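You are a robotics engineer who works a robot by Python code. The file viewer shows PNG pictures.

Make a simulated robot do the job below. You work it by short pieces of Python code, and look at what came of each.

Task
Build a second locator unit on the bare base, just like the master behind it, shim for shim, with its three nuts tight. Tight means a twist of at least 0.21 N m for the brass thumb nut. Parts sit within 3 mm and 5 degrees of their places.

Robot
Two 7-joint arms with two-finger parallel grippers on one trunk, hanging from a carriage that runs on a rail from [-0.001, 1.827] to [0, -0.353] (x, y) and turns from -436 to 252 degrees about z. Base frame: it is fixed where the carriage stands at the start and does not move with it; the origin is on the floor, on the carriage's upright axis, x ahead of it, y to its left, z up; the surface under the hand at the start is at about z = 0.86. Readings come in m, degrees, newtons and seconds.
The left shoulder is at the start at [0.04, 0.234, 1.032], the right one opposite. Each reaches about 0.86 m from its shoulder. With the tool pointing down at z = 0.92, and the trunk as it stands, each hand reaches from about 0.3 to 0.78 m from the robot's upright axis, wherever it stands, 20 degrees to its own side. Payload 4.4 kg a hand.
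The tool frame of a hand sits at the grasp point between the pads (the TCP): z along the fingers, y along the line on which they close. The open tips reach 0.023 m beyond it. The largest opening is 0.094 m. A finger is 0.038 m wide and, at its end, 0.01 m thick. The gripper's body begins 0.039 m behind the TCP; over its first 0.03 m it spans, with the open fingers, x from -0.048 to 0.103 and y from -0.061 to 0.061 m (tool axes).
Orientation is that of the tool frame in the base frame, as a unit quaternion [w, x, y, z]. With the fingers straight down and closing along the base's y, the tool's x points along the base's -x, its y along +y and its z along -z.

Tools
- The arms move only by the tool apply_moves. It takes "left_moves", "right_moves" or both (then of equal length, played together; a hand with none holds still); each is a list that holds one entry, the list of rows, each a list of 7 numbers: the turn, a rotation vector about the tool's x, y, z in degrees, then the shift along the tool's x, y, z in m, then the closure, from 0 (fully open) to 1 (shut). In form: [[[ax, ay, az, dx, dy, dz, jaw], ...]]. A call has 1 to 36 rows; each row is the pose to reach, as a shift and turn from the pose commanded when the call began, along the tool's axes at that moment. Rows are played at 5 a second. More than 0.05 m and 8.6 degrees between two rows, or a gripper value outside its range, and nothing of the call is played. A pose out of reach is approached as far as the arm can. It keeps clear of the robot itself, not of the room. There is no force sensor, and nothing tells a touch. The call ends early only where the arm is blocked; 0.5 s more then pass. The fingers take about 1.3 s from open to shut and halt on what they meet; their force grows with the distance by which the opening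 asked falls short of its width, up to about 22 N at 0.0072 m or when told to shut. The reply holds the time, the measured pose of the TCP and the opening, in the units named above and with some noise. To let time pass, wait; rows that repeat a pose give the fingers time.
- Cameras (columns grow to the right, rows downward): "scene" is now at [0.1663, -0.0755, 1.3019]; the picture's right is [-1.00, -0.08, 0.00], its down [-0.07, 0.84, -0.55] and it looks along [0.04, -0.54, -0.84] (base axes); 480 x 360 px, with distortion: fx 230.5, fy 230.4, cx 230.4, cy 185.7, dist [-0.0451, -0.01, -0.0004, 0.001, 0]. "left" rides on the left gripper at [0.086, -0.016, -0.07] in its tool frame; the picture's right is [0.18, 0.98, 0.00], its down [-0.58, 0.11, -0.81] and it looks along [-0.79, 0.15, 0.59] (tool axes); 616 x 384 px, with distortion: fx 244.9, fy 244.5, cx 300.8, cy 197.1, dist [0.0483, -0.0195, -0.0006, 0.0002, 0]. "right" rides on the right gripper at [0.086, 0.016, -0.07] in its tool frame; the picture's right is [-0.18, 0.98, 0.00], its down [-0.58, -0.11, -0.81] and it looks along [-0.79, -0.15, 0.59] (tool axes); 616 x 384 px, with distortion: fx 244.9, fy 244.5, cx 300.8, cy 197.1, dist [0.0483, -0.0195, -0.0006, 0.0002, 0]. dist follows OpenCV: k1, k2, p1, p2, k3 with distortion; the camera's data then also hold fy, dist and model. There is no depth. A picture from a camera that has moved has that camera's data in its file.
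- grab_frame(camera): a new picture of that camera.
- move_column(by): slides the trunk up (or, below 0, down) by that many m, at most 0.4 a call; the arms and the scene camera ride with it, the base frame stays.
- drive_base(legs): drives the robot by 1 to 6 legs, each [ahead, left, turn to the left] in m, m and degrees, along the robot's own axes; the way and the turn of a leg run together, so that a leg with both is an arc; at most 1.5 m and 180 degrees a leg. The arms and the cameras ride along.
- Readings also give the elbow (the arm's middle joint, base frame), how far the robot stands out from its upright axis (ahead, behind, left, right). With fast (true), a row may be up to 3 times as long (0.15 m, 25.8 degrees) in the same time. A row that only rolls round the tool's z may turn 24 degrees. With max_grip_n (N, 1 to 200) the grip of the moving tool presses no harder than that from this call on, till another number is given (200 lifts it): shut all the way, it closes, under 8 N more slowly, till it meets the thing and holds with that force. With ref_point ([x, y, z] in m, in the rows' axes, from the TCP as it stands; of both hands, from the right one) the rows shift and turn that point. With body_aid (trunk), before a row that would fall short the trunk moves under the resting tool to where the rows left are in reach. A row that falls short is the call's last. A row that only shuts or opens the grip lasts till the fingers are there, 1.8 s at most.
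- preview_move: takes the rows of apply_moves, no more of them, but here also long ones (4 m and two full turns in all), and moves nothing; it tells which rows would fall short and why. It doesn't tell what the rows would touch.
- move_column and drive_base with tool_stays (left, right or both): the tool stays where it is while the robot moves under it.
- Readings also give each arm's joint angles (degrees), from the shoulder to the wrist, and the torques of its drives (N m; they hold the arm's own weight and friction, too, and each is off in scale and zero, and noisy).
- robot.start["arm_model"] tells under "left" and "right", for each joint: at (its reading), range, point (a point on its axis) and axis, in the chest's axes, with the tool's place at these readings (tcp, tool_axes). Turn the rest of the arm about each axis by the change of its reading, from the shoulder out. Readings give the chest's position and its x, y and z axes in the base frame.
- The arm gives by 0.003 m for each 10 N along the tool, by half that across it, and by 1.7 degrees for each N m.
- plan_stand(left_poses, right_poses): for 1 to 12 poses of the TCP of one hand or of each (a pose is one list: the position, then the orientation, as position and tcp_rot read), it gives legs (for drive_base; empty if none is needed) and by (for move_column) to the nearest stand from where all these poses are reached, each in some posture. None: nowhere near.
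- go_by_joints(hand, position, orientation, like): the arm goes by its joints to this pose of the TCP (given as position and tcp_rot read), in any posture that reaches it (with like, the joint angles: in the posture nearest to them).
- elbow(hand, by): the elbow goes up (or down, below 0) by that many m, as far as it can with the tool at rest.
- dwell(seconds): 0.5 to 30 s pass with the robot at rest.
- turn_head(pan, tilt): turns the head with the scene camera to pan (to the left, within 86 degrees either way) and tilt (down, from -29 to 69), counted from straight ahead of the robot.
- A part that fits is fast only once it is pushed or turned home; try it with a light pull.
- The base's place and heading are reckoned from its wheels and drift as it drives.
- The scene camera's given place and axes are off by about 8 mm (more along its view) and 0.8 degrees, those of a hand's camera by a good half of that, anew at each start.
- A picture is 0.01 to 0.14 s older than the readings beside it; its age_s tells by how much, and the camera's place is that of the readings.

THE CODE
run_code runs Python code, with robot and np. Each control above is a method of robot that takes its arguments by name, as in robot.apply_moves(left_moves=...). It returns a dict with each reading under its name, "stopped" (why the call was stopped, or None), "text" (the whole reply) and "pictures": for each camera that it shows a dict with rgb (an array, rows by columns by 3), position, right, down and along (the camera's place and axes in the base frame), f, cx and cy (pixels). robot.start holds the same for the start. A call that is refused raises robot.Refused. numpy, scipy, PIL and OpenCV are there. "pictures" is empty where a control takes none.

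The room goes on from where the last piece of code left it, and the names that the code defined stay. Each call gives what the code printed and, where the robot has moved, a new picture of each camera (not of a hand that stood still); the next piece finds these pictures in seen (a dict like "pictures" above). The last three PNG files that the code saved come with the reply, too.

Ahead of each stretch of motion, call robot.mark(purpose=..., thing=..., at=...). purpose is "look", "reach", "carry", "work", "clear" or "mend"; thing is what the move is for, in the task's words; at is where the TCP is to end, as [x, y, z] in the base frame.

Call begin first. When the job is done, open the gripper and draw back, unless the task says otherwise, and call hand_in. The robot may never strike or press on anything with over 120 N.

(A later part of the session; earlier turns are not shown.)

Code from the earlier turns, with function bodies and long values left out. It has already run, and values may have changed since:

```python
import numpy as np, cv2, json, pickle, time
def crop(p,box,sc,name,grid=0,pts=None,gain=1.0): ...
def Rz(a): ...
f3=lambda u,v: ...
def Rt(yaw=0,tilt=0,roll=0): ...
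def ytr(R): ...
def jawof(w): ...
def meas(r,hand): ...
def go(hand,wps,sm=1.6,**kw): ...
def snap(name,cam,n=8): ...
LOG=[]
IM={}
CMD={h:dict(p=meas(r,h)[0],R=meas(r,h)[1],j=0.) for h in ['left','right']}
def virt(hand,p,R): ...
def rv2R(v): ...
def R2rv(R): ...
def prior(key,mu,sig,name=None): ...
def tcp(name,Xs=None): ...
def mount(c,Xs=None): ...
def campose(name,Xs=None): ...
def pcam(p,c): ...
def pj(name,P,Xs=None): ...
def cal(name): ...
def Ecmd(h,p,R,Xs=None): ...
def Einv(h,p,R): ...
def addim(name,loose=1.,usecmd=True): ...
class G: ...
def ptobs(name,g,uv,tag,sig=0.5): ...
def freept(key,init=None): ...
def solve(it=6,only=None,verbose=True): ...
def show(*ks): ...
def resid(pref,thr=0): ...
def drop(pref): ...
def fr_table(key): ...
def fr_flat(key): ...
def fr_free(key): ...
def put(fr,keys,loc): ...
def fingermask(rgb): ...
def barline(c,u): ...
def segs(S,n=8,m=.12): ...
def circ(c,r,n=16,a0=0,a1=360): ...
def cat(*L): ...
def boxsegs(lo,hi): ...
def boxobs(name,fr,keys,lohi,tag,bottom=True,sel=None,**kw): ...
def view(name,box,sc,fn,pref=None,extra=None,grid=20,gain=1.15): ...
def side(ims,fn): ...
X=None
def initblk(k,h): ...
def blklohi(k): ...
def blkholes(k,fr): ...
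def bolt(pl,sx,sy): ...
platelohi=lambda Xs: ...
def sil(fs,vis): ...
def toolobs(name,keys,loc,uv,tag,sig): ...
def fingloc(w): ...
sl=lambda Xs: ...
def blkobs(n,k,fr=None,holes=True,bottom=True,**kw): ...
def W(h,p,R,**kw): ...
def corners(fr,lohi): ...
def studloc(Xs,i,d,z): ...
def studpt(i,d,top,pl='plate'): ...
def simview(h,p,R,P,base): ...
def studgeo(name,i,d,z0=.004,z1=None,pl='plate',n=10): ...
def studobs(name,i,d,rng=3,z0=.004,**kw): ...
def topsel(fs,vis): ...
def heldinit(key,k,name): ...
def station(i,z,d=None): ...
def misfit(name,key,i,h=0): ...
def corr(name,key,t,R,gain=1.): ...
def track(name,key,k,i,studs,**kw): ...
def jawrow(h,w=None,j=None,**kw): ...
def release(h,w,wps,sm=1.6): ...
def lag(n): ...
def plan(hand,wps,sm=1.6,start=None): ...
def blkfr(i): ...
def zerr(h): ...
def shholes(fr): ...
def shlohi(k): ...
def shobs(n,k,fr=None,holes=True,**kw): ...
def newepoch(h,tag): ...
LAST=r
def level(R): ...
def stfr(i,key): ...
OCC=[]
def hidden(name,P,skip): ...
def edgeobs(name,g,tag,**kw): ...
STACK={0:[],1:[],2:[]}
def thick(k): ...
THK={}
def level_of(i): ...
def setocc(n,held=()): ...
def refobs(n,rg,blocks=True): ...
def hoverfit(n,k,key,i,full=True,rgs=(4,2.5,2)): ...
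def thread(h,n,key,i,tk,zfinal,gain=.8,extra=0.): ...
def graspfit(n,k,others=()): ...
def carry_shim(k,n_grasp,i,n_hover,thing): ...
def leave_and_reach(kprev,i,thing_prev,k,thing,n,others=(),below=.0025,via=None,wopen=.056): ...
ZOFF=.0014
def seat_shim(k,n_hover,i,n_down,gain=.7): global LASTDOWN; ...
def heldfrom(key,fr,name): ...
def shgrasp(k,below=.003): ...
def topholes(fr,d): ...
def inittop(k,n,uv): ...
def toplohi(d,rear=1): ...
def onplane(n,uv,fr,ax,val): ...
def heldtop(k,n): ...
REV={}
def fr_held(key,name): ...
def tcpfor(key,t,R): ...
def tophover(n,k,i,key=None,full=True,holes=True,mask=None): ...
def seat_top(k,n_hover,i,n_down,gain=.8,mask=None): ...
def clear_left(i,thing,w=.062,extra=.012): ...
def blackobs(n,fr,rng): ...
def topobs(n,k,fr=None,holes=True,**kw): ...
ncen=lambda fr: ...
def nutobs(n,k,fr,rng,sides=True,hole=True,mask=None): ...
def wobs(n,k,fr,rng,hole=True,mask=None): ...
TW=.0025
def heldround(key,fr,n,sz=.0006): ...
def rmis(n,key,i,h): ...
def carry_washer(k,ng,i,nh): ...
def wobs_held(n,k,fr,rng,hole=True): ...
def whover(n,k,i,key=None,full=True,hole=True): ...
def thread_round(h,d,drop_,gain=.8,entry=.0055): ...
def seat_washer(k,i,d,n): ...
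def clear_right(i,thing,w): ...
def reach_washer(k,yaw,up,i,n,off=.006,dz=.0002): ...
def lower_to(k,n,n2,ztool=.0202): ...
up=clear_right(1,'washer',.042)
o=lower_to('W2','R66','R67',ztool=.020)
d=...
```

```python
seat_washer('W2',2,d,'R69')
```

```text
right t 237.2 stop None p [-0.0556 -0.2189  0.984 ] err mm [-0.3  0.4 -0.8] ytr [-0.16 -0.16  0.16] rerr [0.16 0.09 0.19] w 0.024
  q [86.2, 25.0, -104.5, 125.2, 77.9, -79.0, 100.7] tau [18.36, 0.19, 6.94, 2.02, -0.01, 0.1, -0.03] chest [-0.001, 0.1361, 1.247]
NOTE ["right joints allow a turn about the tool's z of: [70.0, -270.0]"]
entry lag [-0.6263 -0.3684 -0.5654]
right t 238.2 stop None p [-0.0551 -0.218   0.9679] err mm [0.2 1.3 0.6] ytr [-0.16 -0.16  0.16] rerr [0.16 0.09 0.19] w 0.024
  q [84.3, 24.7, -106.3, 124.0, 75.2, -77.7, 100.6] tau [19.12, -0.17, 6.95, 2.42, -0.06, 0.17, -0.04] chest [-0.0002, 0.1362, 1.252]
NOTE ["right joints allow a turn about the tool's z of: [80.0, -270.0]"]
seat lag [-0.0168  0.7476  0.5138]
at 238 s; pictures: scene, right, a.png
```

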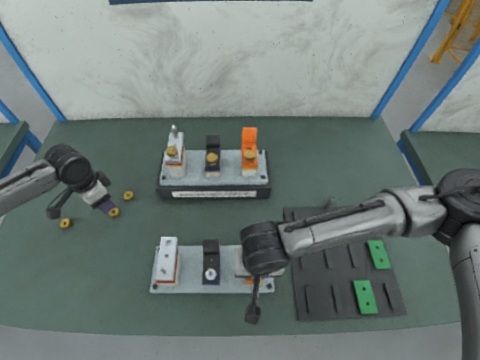

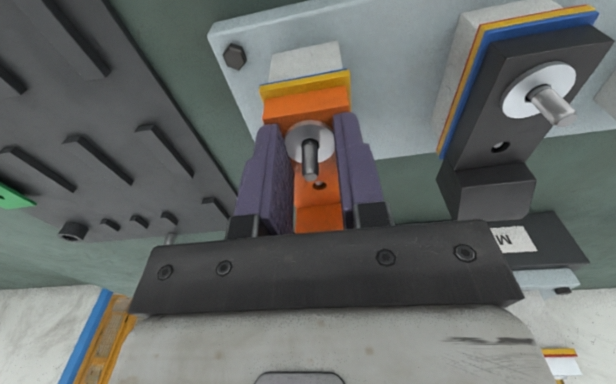

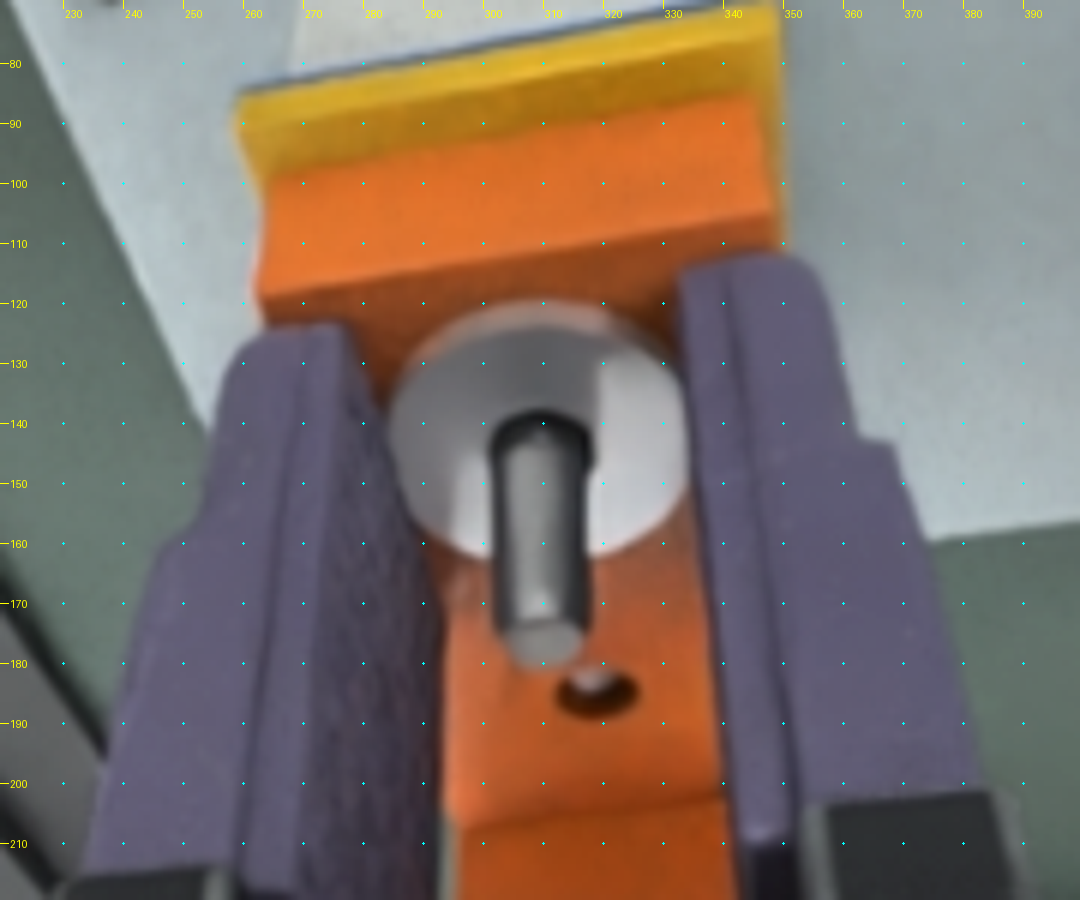

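```python
up=clear_right(2,'washer',.042);snap('R70','right',12)
pre=np.array([-.300,-.405,.975])
robot.mark(purpose="reach",thing="locating pin",at=pre.tolist())
go('right',[dict(p=[-.13,-.235,1.02],v=.04),dict(p=[-.24,-.33,1.005],v=.045),W('right',pre,Rt(0),v=.035)])
n='R71';snap(n,'right',16);addim(n);snap('S71','scene')
for i,k in enumerate(['W1','W3','W2']): STACK[i].append(k);THK[k]=TW
print([level_of(i)+X['P:plate'][2]+ZOFF for i in range(3)],X['hS'][:3]+X['P:plate'][2])
g=np.r_[X['P:N2'][:2],X['ZT'][0]+.0045+.023];RN=Rt(-45)
robot.mark(purpose="reach",thing="brass thumb nut",at=g.tolist())
go('left',[W('left',g+[0,0,.012],RN,v=.025),W('left',g,RN,v=.012)],sm=1.2)
n='L72';snap(n,'left',16);addim(n)
for rg in [3,2]:
    setocc(n);nutobs(n,'N2',fr_table('P:N2'),rg);nutobs(n,'N1',fr_table('P:N1'),rg);OCC.clear();solve(2,verbose=False)
print(lag(n));resid('ed:'+n);t,R=tcp(n);print('in tool',R.T@(fr_table('P:N2').f(X)[0]-t)*1000);show('dN')
view(n,(200,60,420,240),5,'a.png',grid=10)
```

```text
right t 239.8 stop None p [-0.0534 -0.22    1.0008] err mm [ 1.9 -0.7  0.8] ytr [-0.16 -0.16  0.16] rerr [0.16 0.09 0.19] w 0.042
  q [87.2, 25.3, -103.4, 125.7, 79.4, -79.7, 100.7] tau [18.81, -0.1, 6.51, 1.67, 0.02, 0.05, 0.08] chest [-0.0001, 0.1363, 1.2519]
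NOTE ["right joints allow a turn about the tool's z of: [70.0, -270.0]"]
right t 242.3 stop None p [-0.2996 -0.4046  0.9741] err mm [ 1.5  0.7 -0.8] ytr [-0.16 -0.24  0.08] rerr [0.03 0.11 0.11] w 0.042
  q [86.1, 48.5, -103.7, 94.1, 86.3, -73.9, 45.4] tau [20.43, -0.18, 7.76, 0.66, -0.13, 0.11, -0.03] chest [-0.0003, 0.1344, 1.2562]
NOTE ["right joints allow a turn about the tool's z of: [120.0, -210.0]"]
[np.float64(0.9638105887328706), np.float64(0.9309691327135271), np.float64(0.9451247505625394)] [0.9853 0.9527 0.9668]
left t 243.5 stop None p [ 0.3634 -0.4107  0.8865] err mm [-0.5 -1.6 -0. ] ytr [-45.23  -0.04   0.11] rerr [0.07 0.03 0.36] w 0.0458
  q [72.6, 53.6, -97.9, 85.4, 81.1, -67.5, -9.8] tau [18.63, 3.43, 7.86, 0.1, -0.11, 0.03, 0.0] chest [-0.0004, 0.1343, 1.2562]
NOTE ["left joints allow a turn about the tool's z of: [160.0, -180.0]"]
(array([ 0.78, -0.29, -0.66]), array([ 0.1 ,  0.05, -0.18]))
ed:L72:N2 ('n', 36, 'rms', 0.22, 'med', 0.13)
ed:L72:N2s [ 0.03 -0.59 -0.29  0.2   0.03 -0.12  0.09 -0.03  0.03]
ed:L72:N2h [ 0.72  0.99  0.9   0.86  1.16  1.03 -0.78 -0.8  -0.09  0.43]
ed:L72:N1 ('n', 25, 'rms', 0.15, 'med', 0.11)
ed:L72:N1s [ 0.41 -0.28  0.15  1.28  1.89  1.11  0.02 -0.28 -0.19  0.35]
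ed:L72:N1h [ 0.47  0.33  0.34  0.54  0.28 -0.99 -1.1  -0.8  -0.69 -0.54  0.42]
in tool [-0.4008 -0.8308 26.6668]
dN [14.6  16.64  4.51 11.06 10.  ] sd [0.03 0.12 0.07 0.09 2.  ]
at 244 s; pictures: scene, right, left, a.png
```

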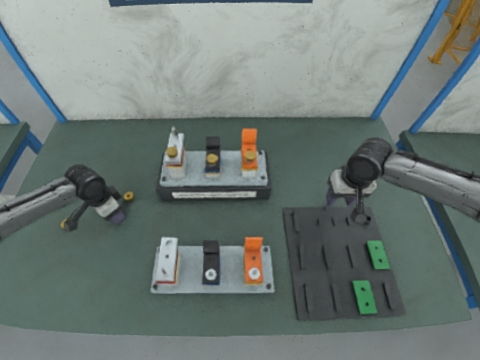

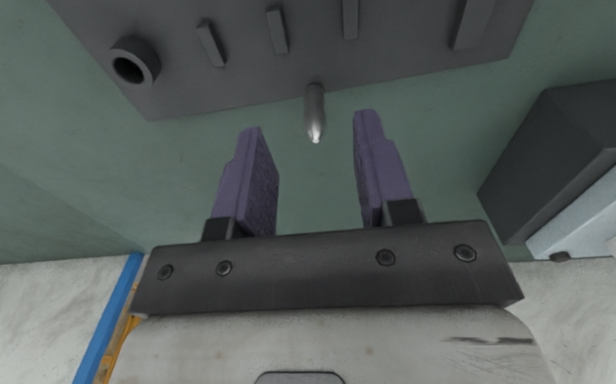

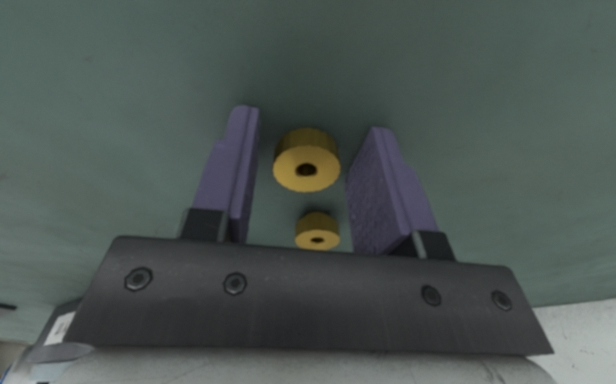

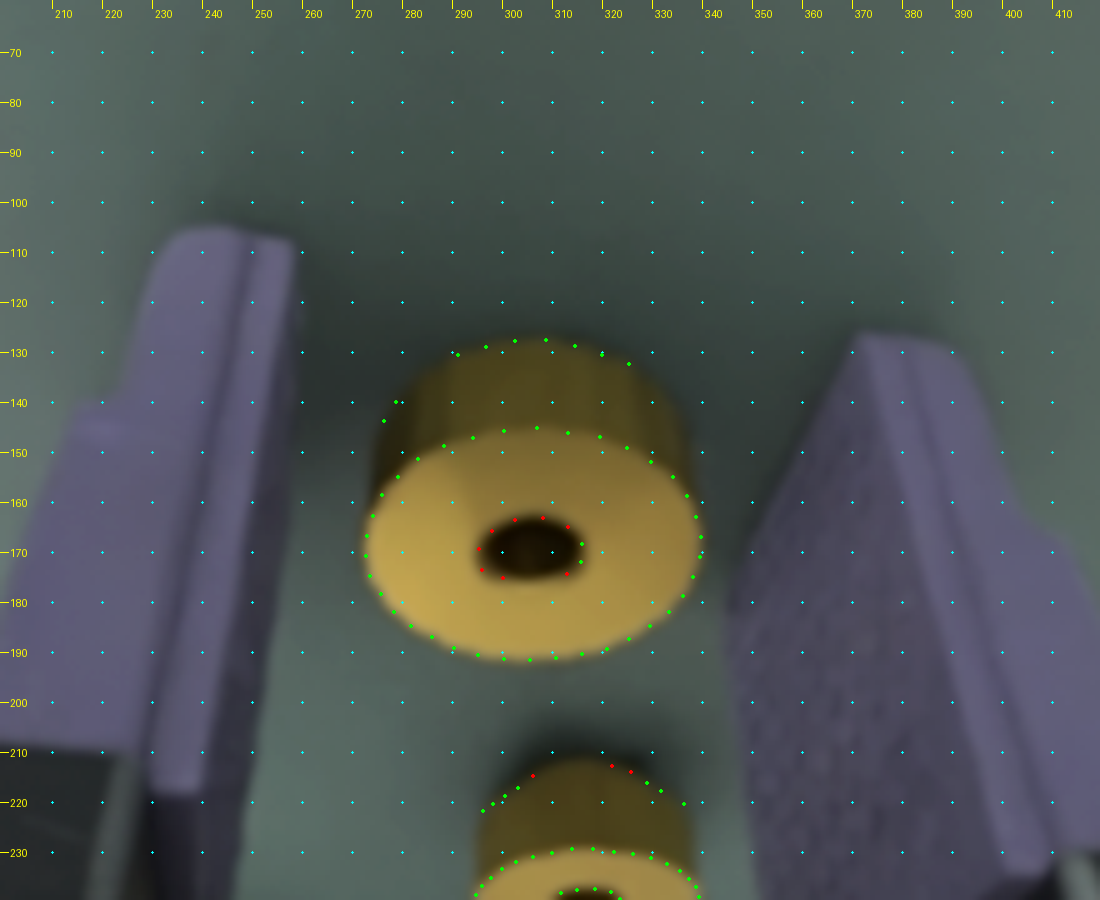

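```python
def nhover(n,k,i,key=None,rgs=(3,2,2),hole=False):
    key=key or 'G:'+k
    for rg in rgs:
        fr=fr_held(key,n);setocc(n,[(k,fr,lambda Xs:(np.array([-.0135,-.0135,.005]),np.array([.0135,.0135,.017]))),('neck',fr,lambda Xs:(np.array([-.009,-.009,0]),np.array([.009,.009,.006])))]);refobs(n,rg)
        OCC[:]=[o for o in OCC if o[0]=='finger'];nutobs(n,k,fr,rg,hole=hole);OCC.clear()
        solve(3,only=['T:'+n,key],verbose=False)
    show(key);d=rmis(n,key,i,0);print('lag',lag(n));resid('ed:'+n,.55);return d
def carry_nut(k,ng,i,nh,yaw=20):
    key='G:'+k;r=jawrow('left',j=1.);assert .025<r['left_gripper_width']<.032
    heldround(key,fr_table('P:'+k),ng);prior(key,X[key].copy(),[.0015,.0003,.0006,.006,.015,1e-4])
    t,R=station(i,X['hS'][i]+.004,d=0);pT,RT=tcpfor(key,t,Rz(yaw)@R);c=CMD['left'];print(pT,ytr(RT));zt=1.035
    wp=[dict(p=c['p']+[0,0,.04],v=.025),dict(p=[.25,-.26,zt-.005],R=Rt(yaw*.5+ytr(c['R'])[0]*.3),v=.042)]
    if i>0: wp.append(dict(p=[pT[0]+.05,pT[1],zt],R=RT,v=.045))
    wp+=[W('left',np.r_[pT[:2],max(pT[2]+.018,zt-.02)],RT,v=.03),W('left',pT,RT,v=.012)]
    robot.mark(purpose="carry",thing="brass thumb nut",at=(pT-[0,0,.008]).tolist())
    go('left',wp);snap(nh,'left',16);addim(nh);d=nhover(nh,k,i)
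    view(nh,(130,0,480,230),4,'a.png',extra=[studpt(i,0,1).f(X)[0]]);return d
d=carry_nut('N2','L72',0,'L73')
```

```text
left t 244.5 stop None p [ 0.3633 -0.4107  0.8866] err mm [-0.6 -1.6  0.1] ytr [-44.82   0.06   0.15] rerr [ 0.12 -0.07 -0.05] w 0.0283
  q [72.6, 53.6, -97.8, 85.4, 81.0, -67.6, -9.4] tau [18.33, 3.44, 7.91, -0.16, -0.05, -0.03, -0.06] chest [-0.0004, 0.1343, 1.2562]
NOTE ["left joints allow a turn about the tool's z of: [160.0, -180.0]"]
[ 0.1555 -0.214   1.0159] [20.0756 -0.0388  0.1242]
left t 247.8 stop None p [ 0.1553 -0.2149  1.0159] err mm [-0.5 -1.   0.3] ytr [20.04 -0.09  0.07] rerr [-0.06  0.04  0.17] w 0.0283
  q [81.9, 46.9, -94.2, 136.3, 78.8, -86.9, 110.9] tau [15.3, 1.04, 7.36, 0.62, -0.04, 0.09, -0.1] chest [0.0003, 0.1358, 1.2428]
NOTE ["left joints allow a turn about the tool's z of: [280.0, -60.0]"]
G:N2 [-0.43 -0.   26.78 -0.4  -7.01  0.  ] sd [0.3  0.11 0.26 4.75 6.52 0.1 ]
hole - stud tip (mm): [ 0.26 -0.4   3.94] tilt [-0.03  0.35]
lag (array([ 0.25, -0.39,  0.05]), array([ 0.02, -0.  , -0.03]))
ed:L73:stud00 ('n', 14, 'rms', 0.92, 'med', 0.76)
at 248 s; pictures: scene, left, a.png
```

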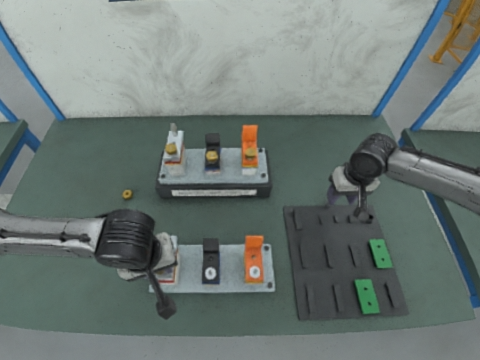

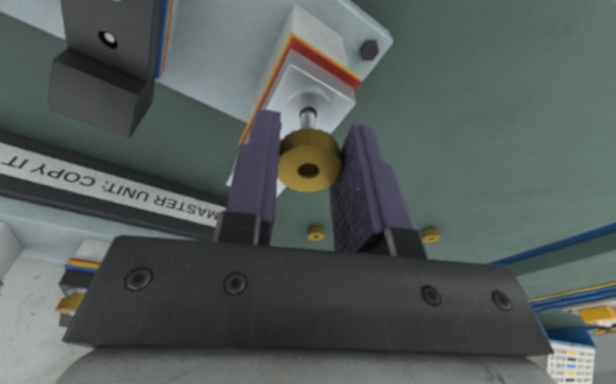

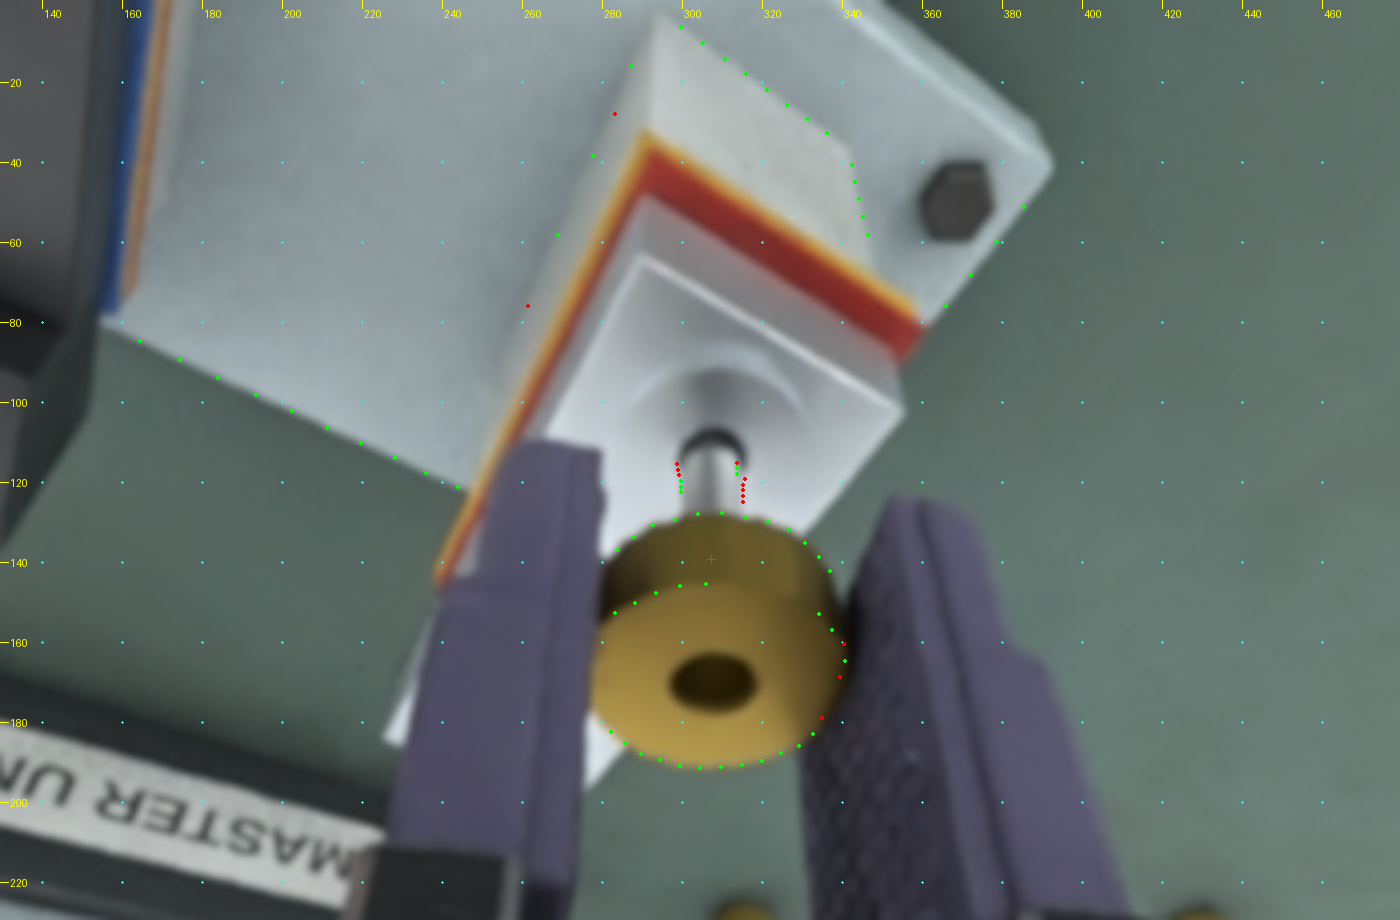

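```python
e,pf=thread_round('left',d,.02,entry=.005)
def nstate(n,k,i,fresh=True):
    snap(n,'left',12);addim(n,usecmd=False);key='G:'+k+n;REV[key]=False;X[key]=X['G:'+k].copy();prior(key,X['G:'+k].copy(),[.002,.001,.003,.01,.03,1e-4])
    d=nhover(n,k,i,key=key);drop('ed:'+n);return d
d2=nstate('L74','N2',0)
```

```text
left t 249.0 stop None p [ 0.1555 -0.2142  1.0077] err mm [-0.1 -0.6  1.1] ytr [20.04 -0.09  0.07] rerr [-0.06  0.04  0.17] w 0.0283
  q [80.8, 46.8, -94.9, 136.0, 77.3, -86.4, 110.9] tau [15.01, 0.92, 7.13, 0.8, -0.1, 0.1, -0.05] chest [0.0003, 0.1358, 1.2428]
NOTE ["left joints allow a turn about the tool's z of: [280.0, -60.0]"]
entry lag [ 0.5914  0.0672 -0.3677]
G:N2L74 [-0.3  -0.09 26.64  3.1  -7.42  0.  ] sd [0.38 0.15 0.32 6.41 7.72 0.1 ]
hole - stud tip (mm): [-0.48  0.07 -4.7 ] tilt [0.15 0.47]
lag (array([-0.15, -0.32,  0.2 ]), array([ 0.  , -0.  , -0.05]))
ed:L74:blkB ('n', 21, 'rms', 0.62, 'med', 0.22)
at 249 s; pictures: scene, left
```

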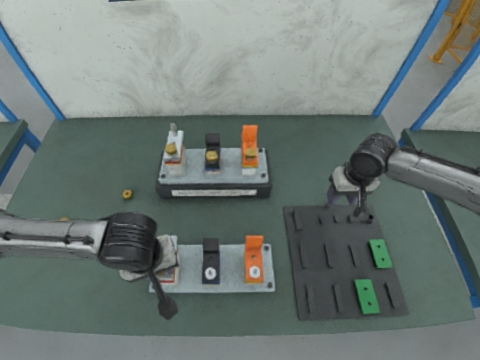

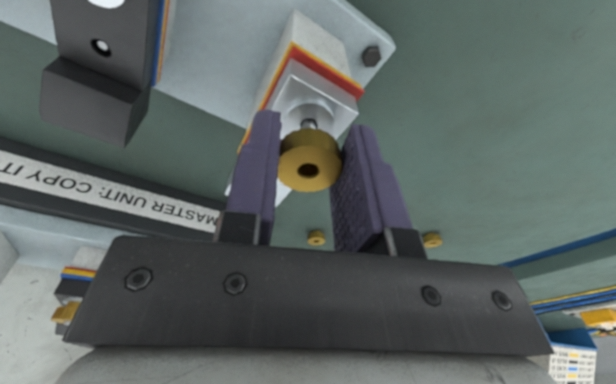

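```python
robot.mark(purpose="work",thing="brass thumb nut",at=[0.1555,-0.2145,0.9905])
depth=.0047
while depth<.019:
    c=CMD['left'];go('left',[dict(p=c['p']+[.0001,0,-.003],v=.003)],sm=.4);depth+=.003;e=zerr('left');print(round(depth,4),e*1000)
    if e[2]>.0014: break
d2=nstate('L75','N2',0)
```

```text
left t 249.8 stop None p [ 0.1547 -0.2139  1.0049] err mm [-1.  -0.3  1.3] ytr [20.04 -0.12  0.23] rerr [0.1  0.07 0.17] w 0.0283
  q [80.5, 46.8, -95.1, 135.9, 76.8, -86.2, 110.9] tau [14.85, 0.39, 6.73, 0.84, -0.1, 0.1, -0.02] chest [0.0003, 0.1358, 1.2428]
NOTE ["left joints allow a turn about the tool's z of: [280.0, -60.0]"]
0.0077 [-0.4295 -0.2767  0.4638]
left t 250.5 stop None p [ 0.1553 -0.2148  1.0025] err mm [-0.5 -1.2  1.9] ytr [20.04 -0.12  0.23] rerr [0.1  0.07 0.17] w 0.0283
  q [80.2, 46.8, -95.3, 135.8, 76.3, -86.1, 110.9] tau [15.12, 0.51, 7.03, 0.66, -0.09, 0.08, -0.1] chest [0.0002, 0.1358, 1.2428]
NOTE ["left joints allow a turn about the tool's z of: [290.0, -60.0]"]
0.0107 [-0.2949  0.1348  0.4431]
left t 251.4 stop None p [ 0.1568 -0.2143  0.9986] err mm [ 0.9 -0.7  1. ] ytr [19.95 -0.09  0.07] rerr [-0.06  0.04  0.26] w 0.0283
  q [79.8, 46.7, -95.5, 135.6, 75.7, -85.9, 110.8] tau [15.23, 1.08, 7.03, 0.8, 0.1, 0.24, -0.13] chest [0.0003, 0.1357, 1.2428]
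NOTE ["left joints allow a turn about the tool's z of: [290.0, -60.0]"]
0.0137 [ 0.1698 -0.3742 -0.7998]
left t 251.9 stop None p [ 0.1544 -0.2147  0.9969] err mm [-1.6 -1.1  2.3] ytr [20.04 -0.09  0.07] rerr [-0.06  0.04  0.17] w 0.0283
  q [79.7, 46.8, -95.6, 135.6, 75.6, -85.9, 110.7] tau [13.38, 0.55, 5.64, -0.08, -0.17, 0.14, -0.14] chest [0.0003, 0.1355, 1.243]
NOTE ["left joints allow a turn about the tool's z of: [290.0, -60.0]"]
0.0167 [-0.9292 -0.5879  1.0632]
left t 252.5 stop None p [ 0.1544 -0.2147  0.9969] err mm [-1.7 -1.1  5.3] ytr [20.04 -0.09  0.07] rerr [-0.06  0.04  0.17] w 0.0283
  q [79.6, 46.7, -95.5, 135.6, 75.6, -85.9, 110.7] tau [10.97, 0.85, 3.72, -0.85, -0.56, 0.15, -0.14] chest [0.0005, 0.1356, 1.243]
NOTE ["left joints allow a turn about the tool's z of: [290.0, -60.0]"]
0.0197 [-0.9947 -0.5963  4.0638]
G:N2L75 [-0.56  0.   27.03  1.58 -4.55  0.  ] sd [0.37 0.15 0.32 6.62 7.56 0.1 ]
hole - stud tip (mm): [  0.06  -0.29 -15.23] tilt [0.13 0.24]
lag (array([-0.29, -0.48,  5.07]), array([ 0.04,  0.  , -0.03]))
ed:L75:blkB ('n', 22, 'rms', 0.71, 'med', 0.23)
at 253 s; pictures: scene, left
```

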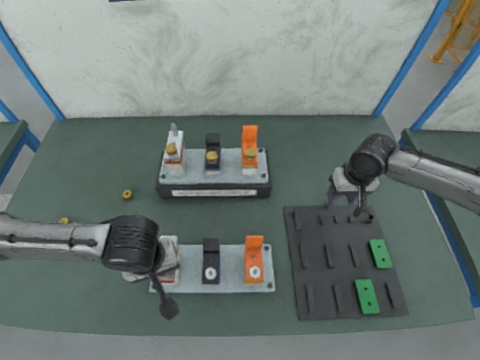

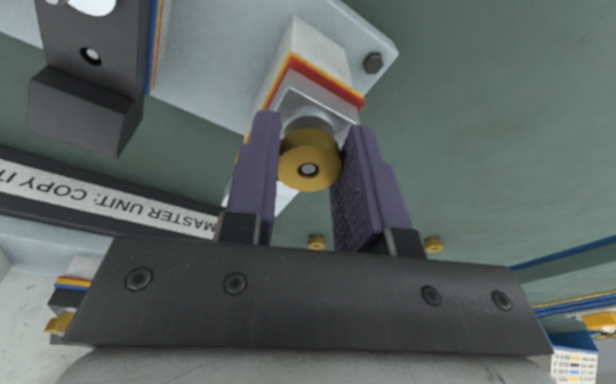

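```python
def rollrows(h,ang,dz=0.,step=22.,j=None,dxy=(0,0)):
    """turn about the tool's z by ang degrees (positive = clockwise from above), sinking dz"""
    c=CMD[h];n=max(1,int(np.ceil(abs(ang)/step)));w=np.ones(n)
    if n>=4: w=np.r_[.5,np.ones(n-1),.5]
    s=np.cumsum(w)/w.sum();j=c['j'] if j is None else j;d=c['R'].T@np.array([dxy[0],dxy[1],-dz])
    return [[0.,0.,float(ang*x),float(d[0]*x),float(d[1]*x),float(d[2]*x),float(j)] for x in s]
def playrows(h,rows,quiet=False,**kw):
    global LAST
    c=CMD[h];r=robot.apply_moves(**{h+'_moves':[rows]},**kw);l=np.array(rows[-1])
    CMD[h]=dict(p=c['p']+c['R']@l[3:6],R=c['R']@rv2R(np.radians(l[:3])),j=float(l[6]));LAST=r;LOG.append({k:v for k,v in r.items() if k!='pictures'})
    t,R=meas(r,h);ex=[x for x in r['text'].split('\n') if not x.startswith(('time','left_','right_','trunk tr','robot x','stands','chest','head','left joints allow','right joints allow'))]
    print('t',r['time'],'stop',r['stopped'],'z %.4f'%t[2],'lag',np.round((t-Ecmd(h,CMD[h]['p'],CMD[h]['R'])[0])*1000,1),'yaw %.1f'%ytr(R)[0],'rollerr %.2f'%np.degrees(R2rv(CMD[h]['R'].T@R))[2],'q7',r[h+'_joint angles'][6],'tau',r[h+'_joint torques'],'w',r[h+'_gripper_width'],ex or '')
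    return r
c=CMD['left'];up=c['R'].T@np.array([0,0,.0028])
rows=[[0,0,0,*map(float,up),1.]]+[[a,b,c_,x+float(up[0]),y+float(up[1]),z+float(up[2]),j] for a,b,c_,x,y,z,j in rollrows('left',270)]
print(len(rows));r=playrows('left',rows)
d2=nstate('L76','N2',0)
```

```text
15
t 255.9 stop None z 0.9960 lag [-1.3 -0.8  1.2] yaw 110.1 rollerr 0.06 q7 -155.9 tau [14.97, -1.04, 5.37, 0.97, 0.28, 0.07, -0.09] w 0.0283 
G:N2L76 [-0.25 -0.13 26.71  3.9  -2.86  0.  ] sd [0.34 0.15 0.29 6.26 6.15 0.1 ]
hole - stud tip (mm): [ -0.03  -0.13 -16.06] tilt [-0.07  0.29]
lag (array([-0.45, -0.72,  1.13]), array([-0.13,  0.03,  0.03]))
at 256 s; pictures: scene, left
```

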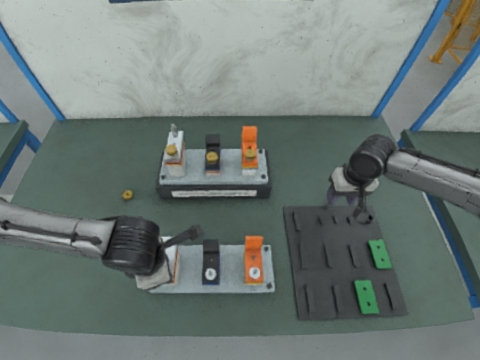

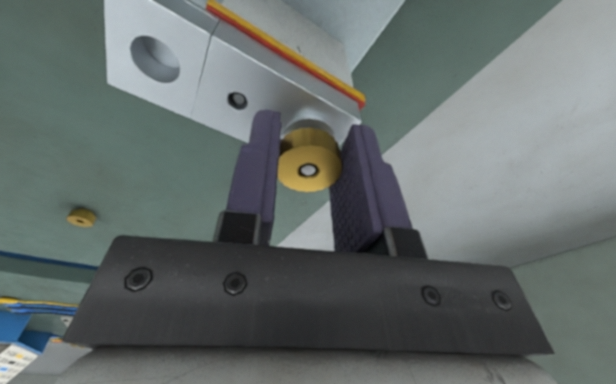

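```python
PITCH=.00125
def stroke(back,fwd,lift=0.,dxy=(0,0),wopen=.038,feed=None):
    c=CMD['left'];jo=jawof(wopen);feed=PITCH*fwd/360 if feed is None else feed
    b=rollrows('left',-back,dz=-lift,j=jo,dxy=dxy);e=np.array(b[-1]);f=rollrows('left',fwd,dz=feed,j=1.)
    rows=[[0,0,0,0,0,0,jo]]+b+[[*map(float,e[:6]),1.]]+[[*map(float,np.array(x[:6])+e[:6]),1.] for x in f]
    return playrows('left',rows)
r=stroke(320,320,lift=.001,dxy=(-.0002,-.0004));d2=nstate('L77','N2',0)
r=stroke(320,320);d2=nstate('L78','N2',0)
side([crop(IM[n],(265,100,350,200),4.5,None,grid=10,gain=1.3) for n in ['L75','L76','L77','L78']],'a.png')
```

```text
t 264.3 stop None z 0.9951 lag [ 0.4 -0.4  0.4] yaw 110.1 rollerr 0.06 q7 -155.9 tau [16.16, -1.12, 6.45, 0.5, 0.05, 0.06, -0.06] w 0.029 
G:N2L77 [ -0.57  -0.03  26.59   0.14 -10.43   0.  ] sd [0.31 0.14 0.27 6.19 5.99 0.1 ]
hole - stud tip (mm): [  0.46   0.16 -17.39] tilt [-0.48 -0.2 ]
lag (array([-0.06, -0.31, -0.22]), array([ 0.01, -0.04,  0.11]))
t 272.5 stop None z 0.9926 lag [-1.3 -0.6 -1. ] yaw 110.0 rollerr 0.17 q7 -156.0 tau [16.02, -0.91, 6.21, 0.52, -0.16, 0.04, -0.09] w 0.029 
G:N2L78 [-0.37 -0.16 25.71  2.91  4.6  -0.  ] sd [0.36 0.15 0.3  6.5  6.37 0.1 ]
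hole - stud tip (mm): [ -0.24  -0.18 -18.69] tilt [0.15 0.13]
lag (array([-0.68, -0.5 , -1.29]), array([ 0.12, -0.17,  0.  ]))
at 272 s; pictures: scene, left, a.png
```

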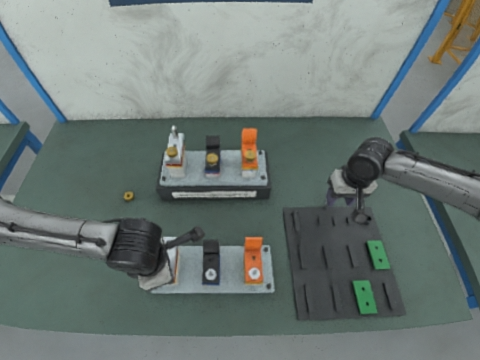

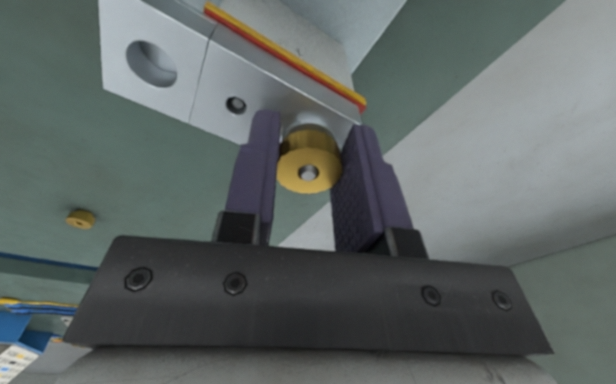

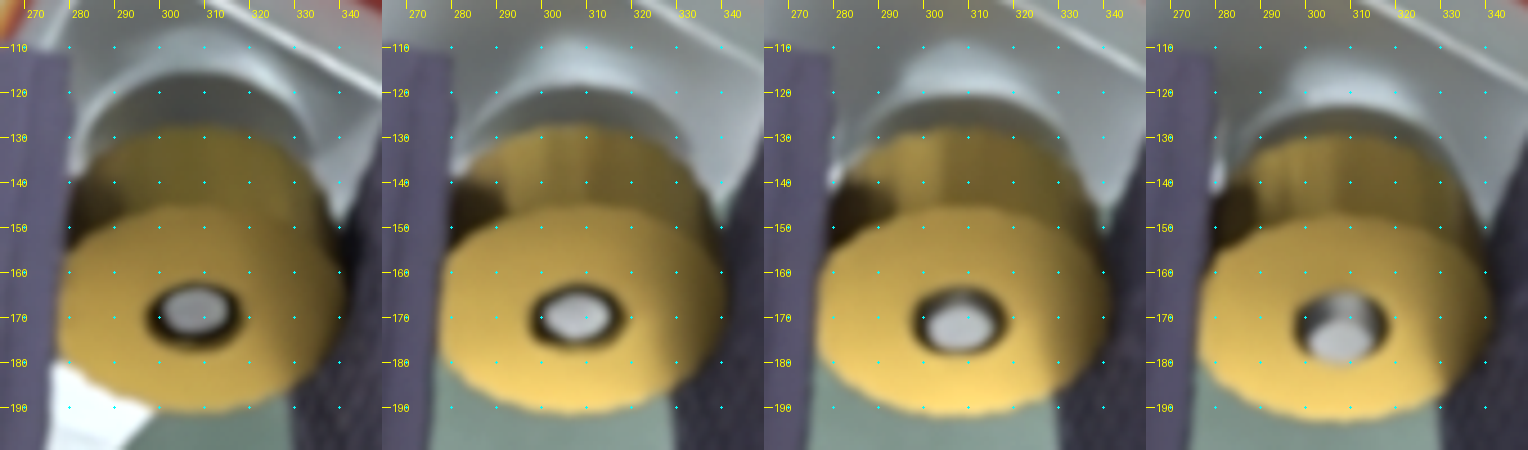

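```python
PITCH=.0015
def stroke(back,fwd,lift=0.,dxy=(0,0),wopen=.038,feed=None,**kw):
    c=CMD['left'];jo=jawof(wopen);feed=PITCH*fwd/360 if feed is None else feed
    b=rollrows('left',-back,dz=-lift,j=jo,dxy=dxy);e=np.array(b[-1]);f=rollrows('left',fwd,dz=feed,j=1.)
    rows=[[0,0,0,0,0,0,jo]]+b+[[*map(float,e[:6]),1.]]+[[*map(float,np.array(x[:6])+e[:6]),1.] for x in f]
    return playrows('left',rows,**kw)
r=stroke(320,320,lift=.0008,max_grip_n=15);d2=nstate('L79','N2',0)
if abs(r['left_joint torques'][6]+.08)<.15:
    r=stroke(320,320);d2=nstate('L80','N2',0)
side([crop(IM[n],(265,100,350,200),4.5,None,grid=10,gain=1.3) for n in ['L78','L79','L80'] if n in IM],'a.png')
```

```text
t 280.9 stop None z 0.9928 lag [-0.9 -0.5 -0.3] yaw 110.0 rollerr 0.17 q7 -156.0 tau [15.94, -0.39, 6.35, 0.64, -0.04, 0.1, -0.1] w 0.0288 
G:N2L79 [ 0.31 -0.16 26.75  1.05  3.29  0.  ] sd [0.34 0.14 0.3  6.24 6.13 0.1 ]
hole - stud tip (mm): [ -0.5   -0.33 -19.56] tilt [0.15 0.05]
lag (array([-0.28, -0.4 , -0.58]), array([ 0.08, -0.13,  0.04]))
t 289.4 stop None z 0.9912 lag [-0.7 -0.5 -0.5] yaw 110.1 rollerr 0.06 q7 -155.6 tau [16.07, -0.2, 6.77, 1.0, -0.12, 0.11, -0.23] w 0.0289 
G:N2L80 [ 0.2  -0.27 26.02  0.15  4.34  0.  ] sd [0.37 0.16 0.32 6.33 6.44 0.1 ]
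hole - stud tip (mm): [ -0.56  -0.44 -20.27] tilt [0.17 0.08]
lag (array([-0.52, -0.42, -0.7 ]), array([ 0.02, -0.19,  0.11]))
ed:L80:N2s [ 0.34  0.23  1.54 -0.3   0.04  0.37  0.17 -0.33 -0.66  0.72]
at 289 s; pictures: scene, a.png
```

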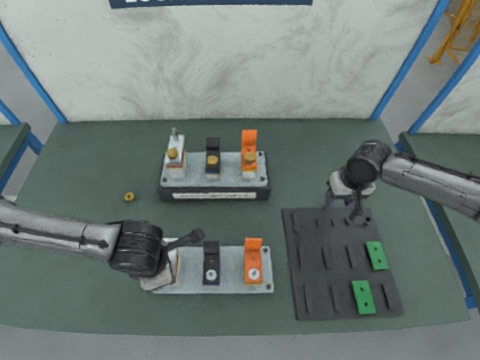

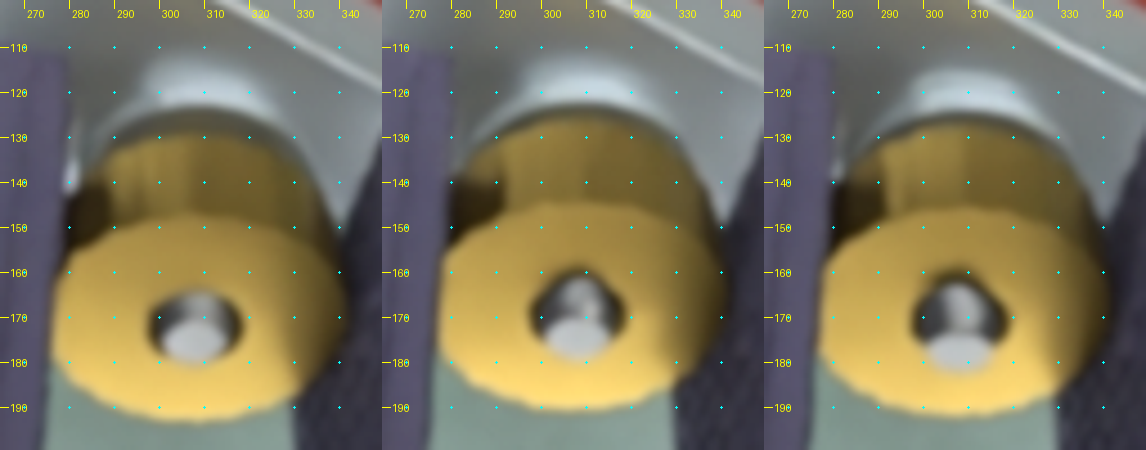

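```python
print([ (l['time'],l['left_joint torques'][6]) for l in LOG[-14:]])
r=stroke(100,45,feed=0.,max_grip_n=200);d2=nstate('L81','N2',0)
print(np.mean([l['left_joint torques'][6] for l in LOG if l['time']<280]),np.std([l['left_joint torques'][6] for l in LOG if l['time']<280]))
```

```text
[(243.5, 0.0), (244.5, -0.06), (247.8, -0.1), (249.0, -0.05), (249.8, -0.02), (250.5, -0.1), (251.4, -0.13), (251.9, -0.14), (252.5, -0.14), (255.9, -0.09), (264.3, -0.06), (272.5, -0.09), (280.9, -0.1), (289.4, -0.23)]
t 293.3 stop None z 0.9910 lag [-0.4 -0.1 -0.7] yaw 165.7 rollerr -0.50 q7 -101.3 tau [16.24, -0.39, 6.85, 1.33, -0.16, 0.08, -0.39] w 0.0288 
G:N2L81 [ -0.23  -0.    26.64   2.51 -11.41   0.  ] sd [0.35 0.15 0.3  6.49 6.52 0.1 ]
hole - stud tip (mm): [  0.13   0.37 -20.59] tilt [-0.33 -0.7 ]
lag (array([ 0.03, -0.2 , -0.4 ]), array([ 0.11, -0.16,  0.72]))
ed:L81:stud10 ('n', 23, 'rms', 0.86, 'med', 0.67)
ed:L81:N2s [ 0.67  0.3   0.7  -0.6  -0.36 -0.28  0.04 -0.1  -0.07 -0.04  1.8  -0.17]
-0.0755084745762712 0.03057631346533963
at 293 s; pictures: scene, left
```

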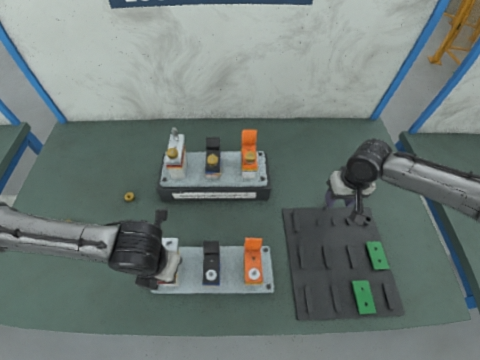

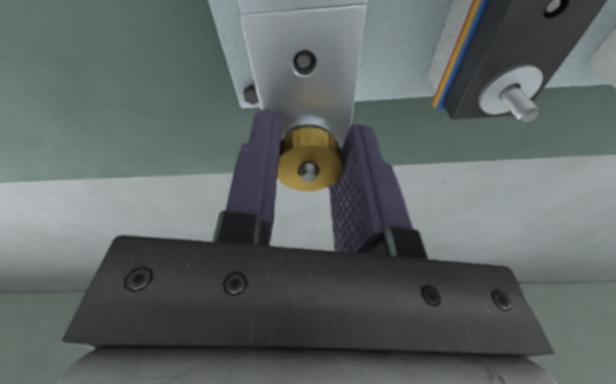

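```python
PITCH=.00125
def reach_nut(k,yaw,up,i,n):
    y0=ytr(CMD['left']['R'])[0];y0=y0-360 if y0>90 else y0;RN=Rt(yaw);g=np.r_[X['P:'+k][:2],X['ZT'][0]+.005+.023];wp=[]
    f=lambda s:Rt(y0+(yaw-y0)*s)
    if i>0: wp.append(dict(p=[up[0]+.045,up[1]-.005,1.032],R=f(.12)))
    wp+=[dict(p=[.255,-.29,1.025],R=f(.5)),W('left',g+[0,0,.05],RN),W('left',g,RN,v=.015)]
    robot.mark(purpose="reach",thing="brass thumb nut",at=g.tolist());go('left',wp,sm=1.4)
    snap(n,'left',16);addim(n)
    for rg in [3,2]:
        setocc(n);nutobs(n,k,fr_table('P:'+k),rg,hole=False);OCC.clear();solve(2,verbose=False,only=['T:'+n,'P:'+k])
    print(lag(n));resid('ed:'+n);t,R=tcp(n);print('in tool',R.T@(fr_table('P:'+k).f(X)[0]-t)*1000)
up=clear_left(0,'brass thumb nut',w=.046,extra=.008);snap('L82','left',12)
reach_nut('N1',-55,up,0,'L83')
```

```text
left t 294.8 stop None p [ 0.1556 -0.214   1.0205] err mm [-0.3 -0.   1.2] ytr [165.21   0.09   0.07] rerr [ 0.2  -0.11  0.  ] w 0.0455
  q [91.5, 45.2, -107.8, 135.8, 78.6, -77.7, -102.0] tau [15.42, -0.21, 6.69, 0.36, 0.0, -0.02, -0.13] chest [-0.0004, 0.1348, 1.2611]
NOTE ["left joints allow a turn about the tool's z of: [70.0, -280.0]"]
left t 299.9 stop None p [ 0.3308 -0.4693  0.8883] err mm [-1.3 -0.1  1.1] ytr [-54.83   0.29  -0.15] rerr [-0.17 -0.3  -0.03] w 0.0455
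  q [77.8, 42.6, -104.7, 71.5, 88.5, -65.1, -23.4] tau [21.3, 1.7, 7.49, -1.08, -0.17, 0.0, -0.06] chest [-0.0015, 0.1347, 1.2575]
NOTE ["left joints allow a turn about the tool's z of: [140.0, -190.0]"]
(array([-0.05, -0.05, -0.12]), array([-0.22,  0.11,  0.17]))
ed:L83:N1 ('n', 36, 'rms', 0.18, 'med', 0.12)
ed:L83:N1s [-0.13 -0.35  0.07  0.08 -0.18 -0.02  0.06 -0.66]
in tool [ 0.1519 -0.0674 27.8838]
at 300 s; pictures: scene, left
```

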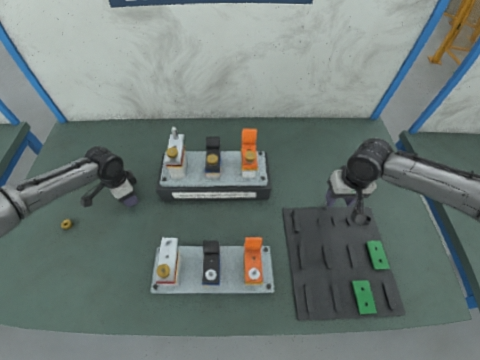

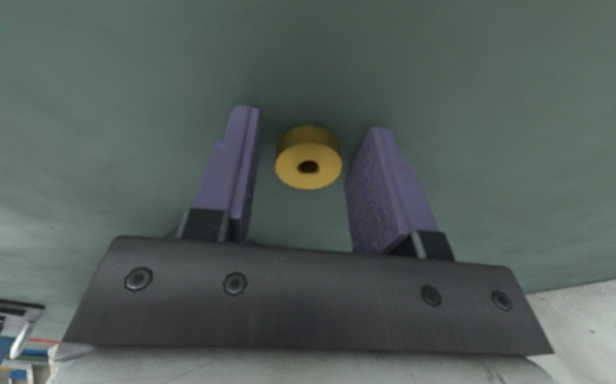

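```python
d=carry_nut('N1','L83',1,'L84',yaw=55)
```

```text
left t 300.6 stop None p [ 0.3307 -0.4692  0.8883] err mm [-1.4  0.   1.1] ytr [-54.83   0.29  -0.15] rerr [-0.17 -0.3  -0.03] w 0.0293
  q [77.8, 42.6, -104.7, 71.6, 88.4, -65.1, -23.3] tau [21.7, 1.49, 7.35, -1.05, -0.06, -0.03, -0.05] chest [-0.0014, 0.1347, 1.2574]
NOTE ["left joints allow a turn about the tool's z of: [140.0, -190.0]"]
[ 0.0506 -0.2146  0.9846] [55.0754  0.2123 -0.118 ]
left t 305.5 stop None p [ 0.0499 -0.2144  0.9854] err mm [-1.   0.3  1.1] ytr [55.2   0.26 -0.32] rerr [-0.19 -0.06  0.01] w 0.0293
  q [81.3, 27.0, -101.0, 126.6, 74.9, -83.2, 157.7] tau [17.36, 0.38, 7.71, 1.13, -0.15, 0.07, -0.1] chest [-0.0001, 0.1352, 1.2557]
NOTE ["left joints allow a turn about the tool's z of: [330.0, -20.0]"]
G:N1 [ 0.12 -0.03 27.94  1.34  0.22  0.  ] sd [0.31 0.11 0.26 4.83 6.87 0.1 ]
hole - stud tip (mm): [0.01 0.38 4.31] tilt [-0.3   0.03]
lag (array([-0.05,  0.4 ,  0.37]), array([ 0.05, -0.11,  0.18]))
ed:L84:stud10 [ 0.54  0.08 -0.11 -0.26 -0.28 -0.38  2.24 -1.05  2.    1.47  1.08  0.81]
at 305 s; pictures: scene, left, a.png
```

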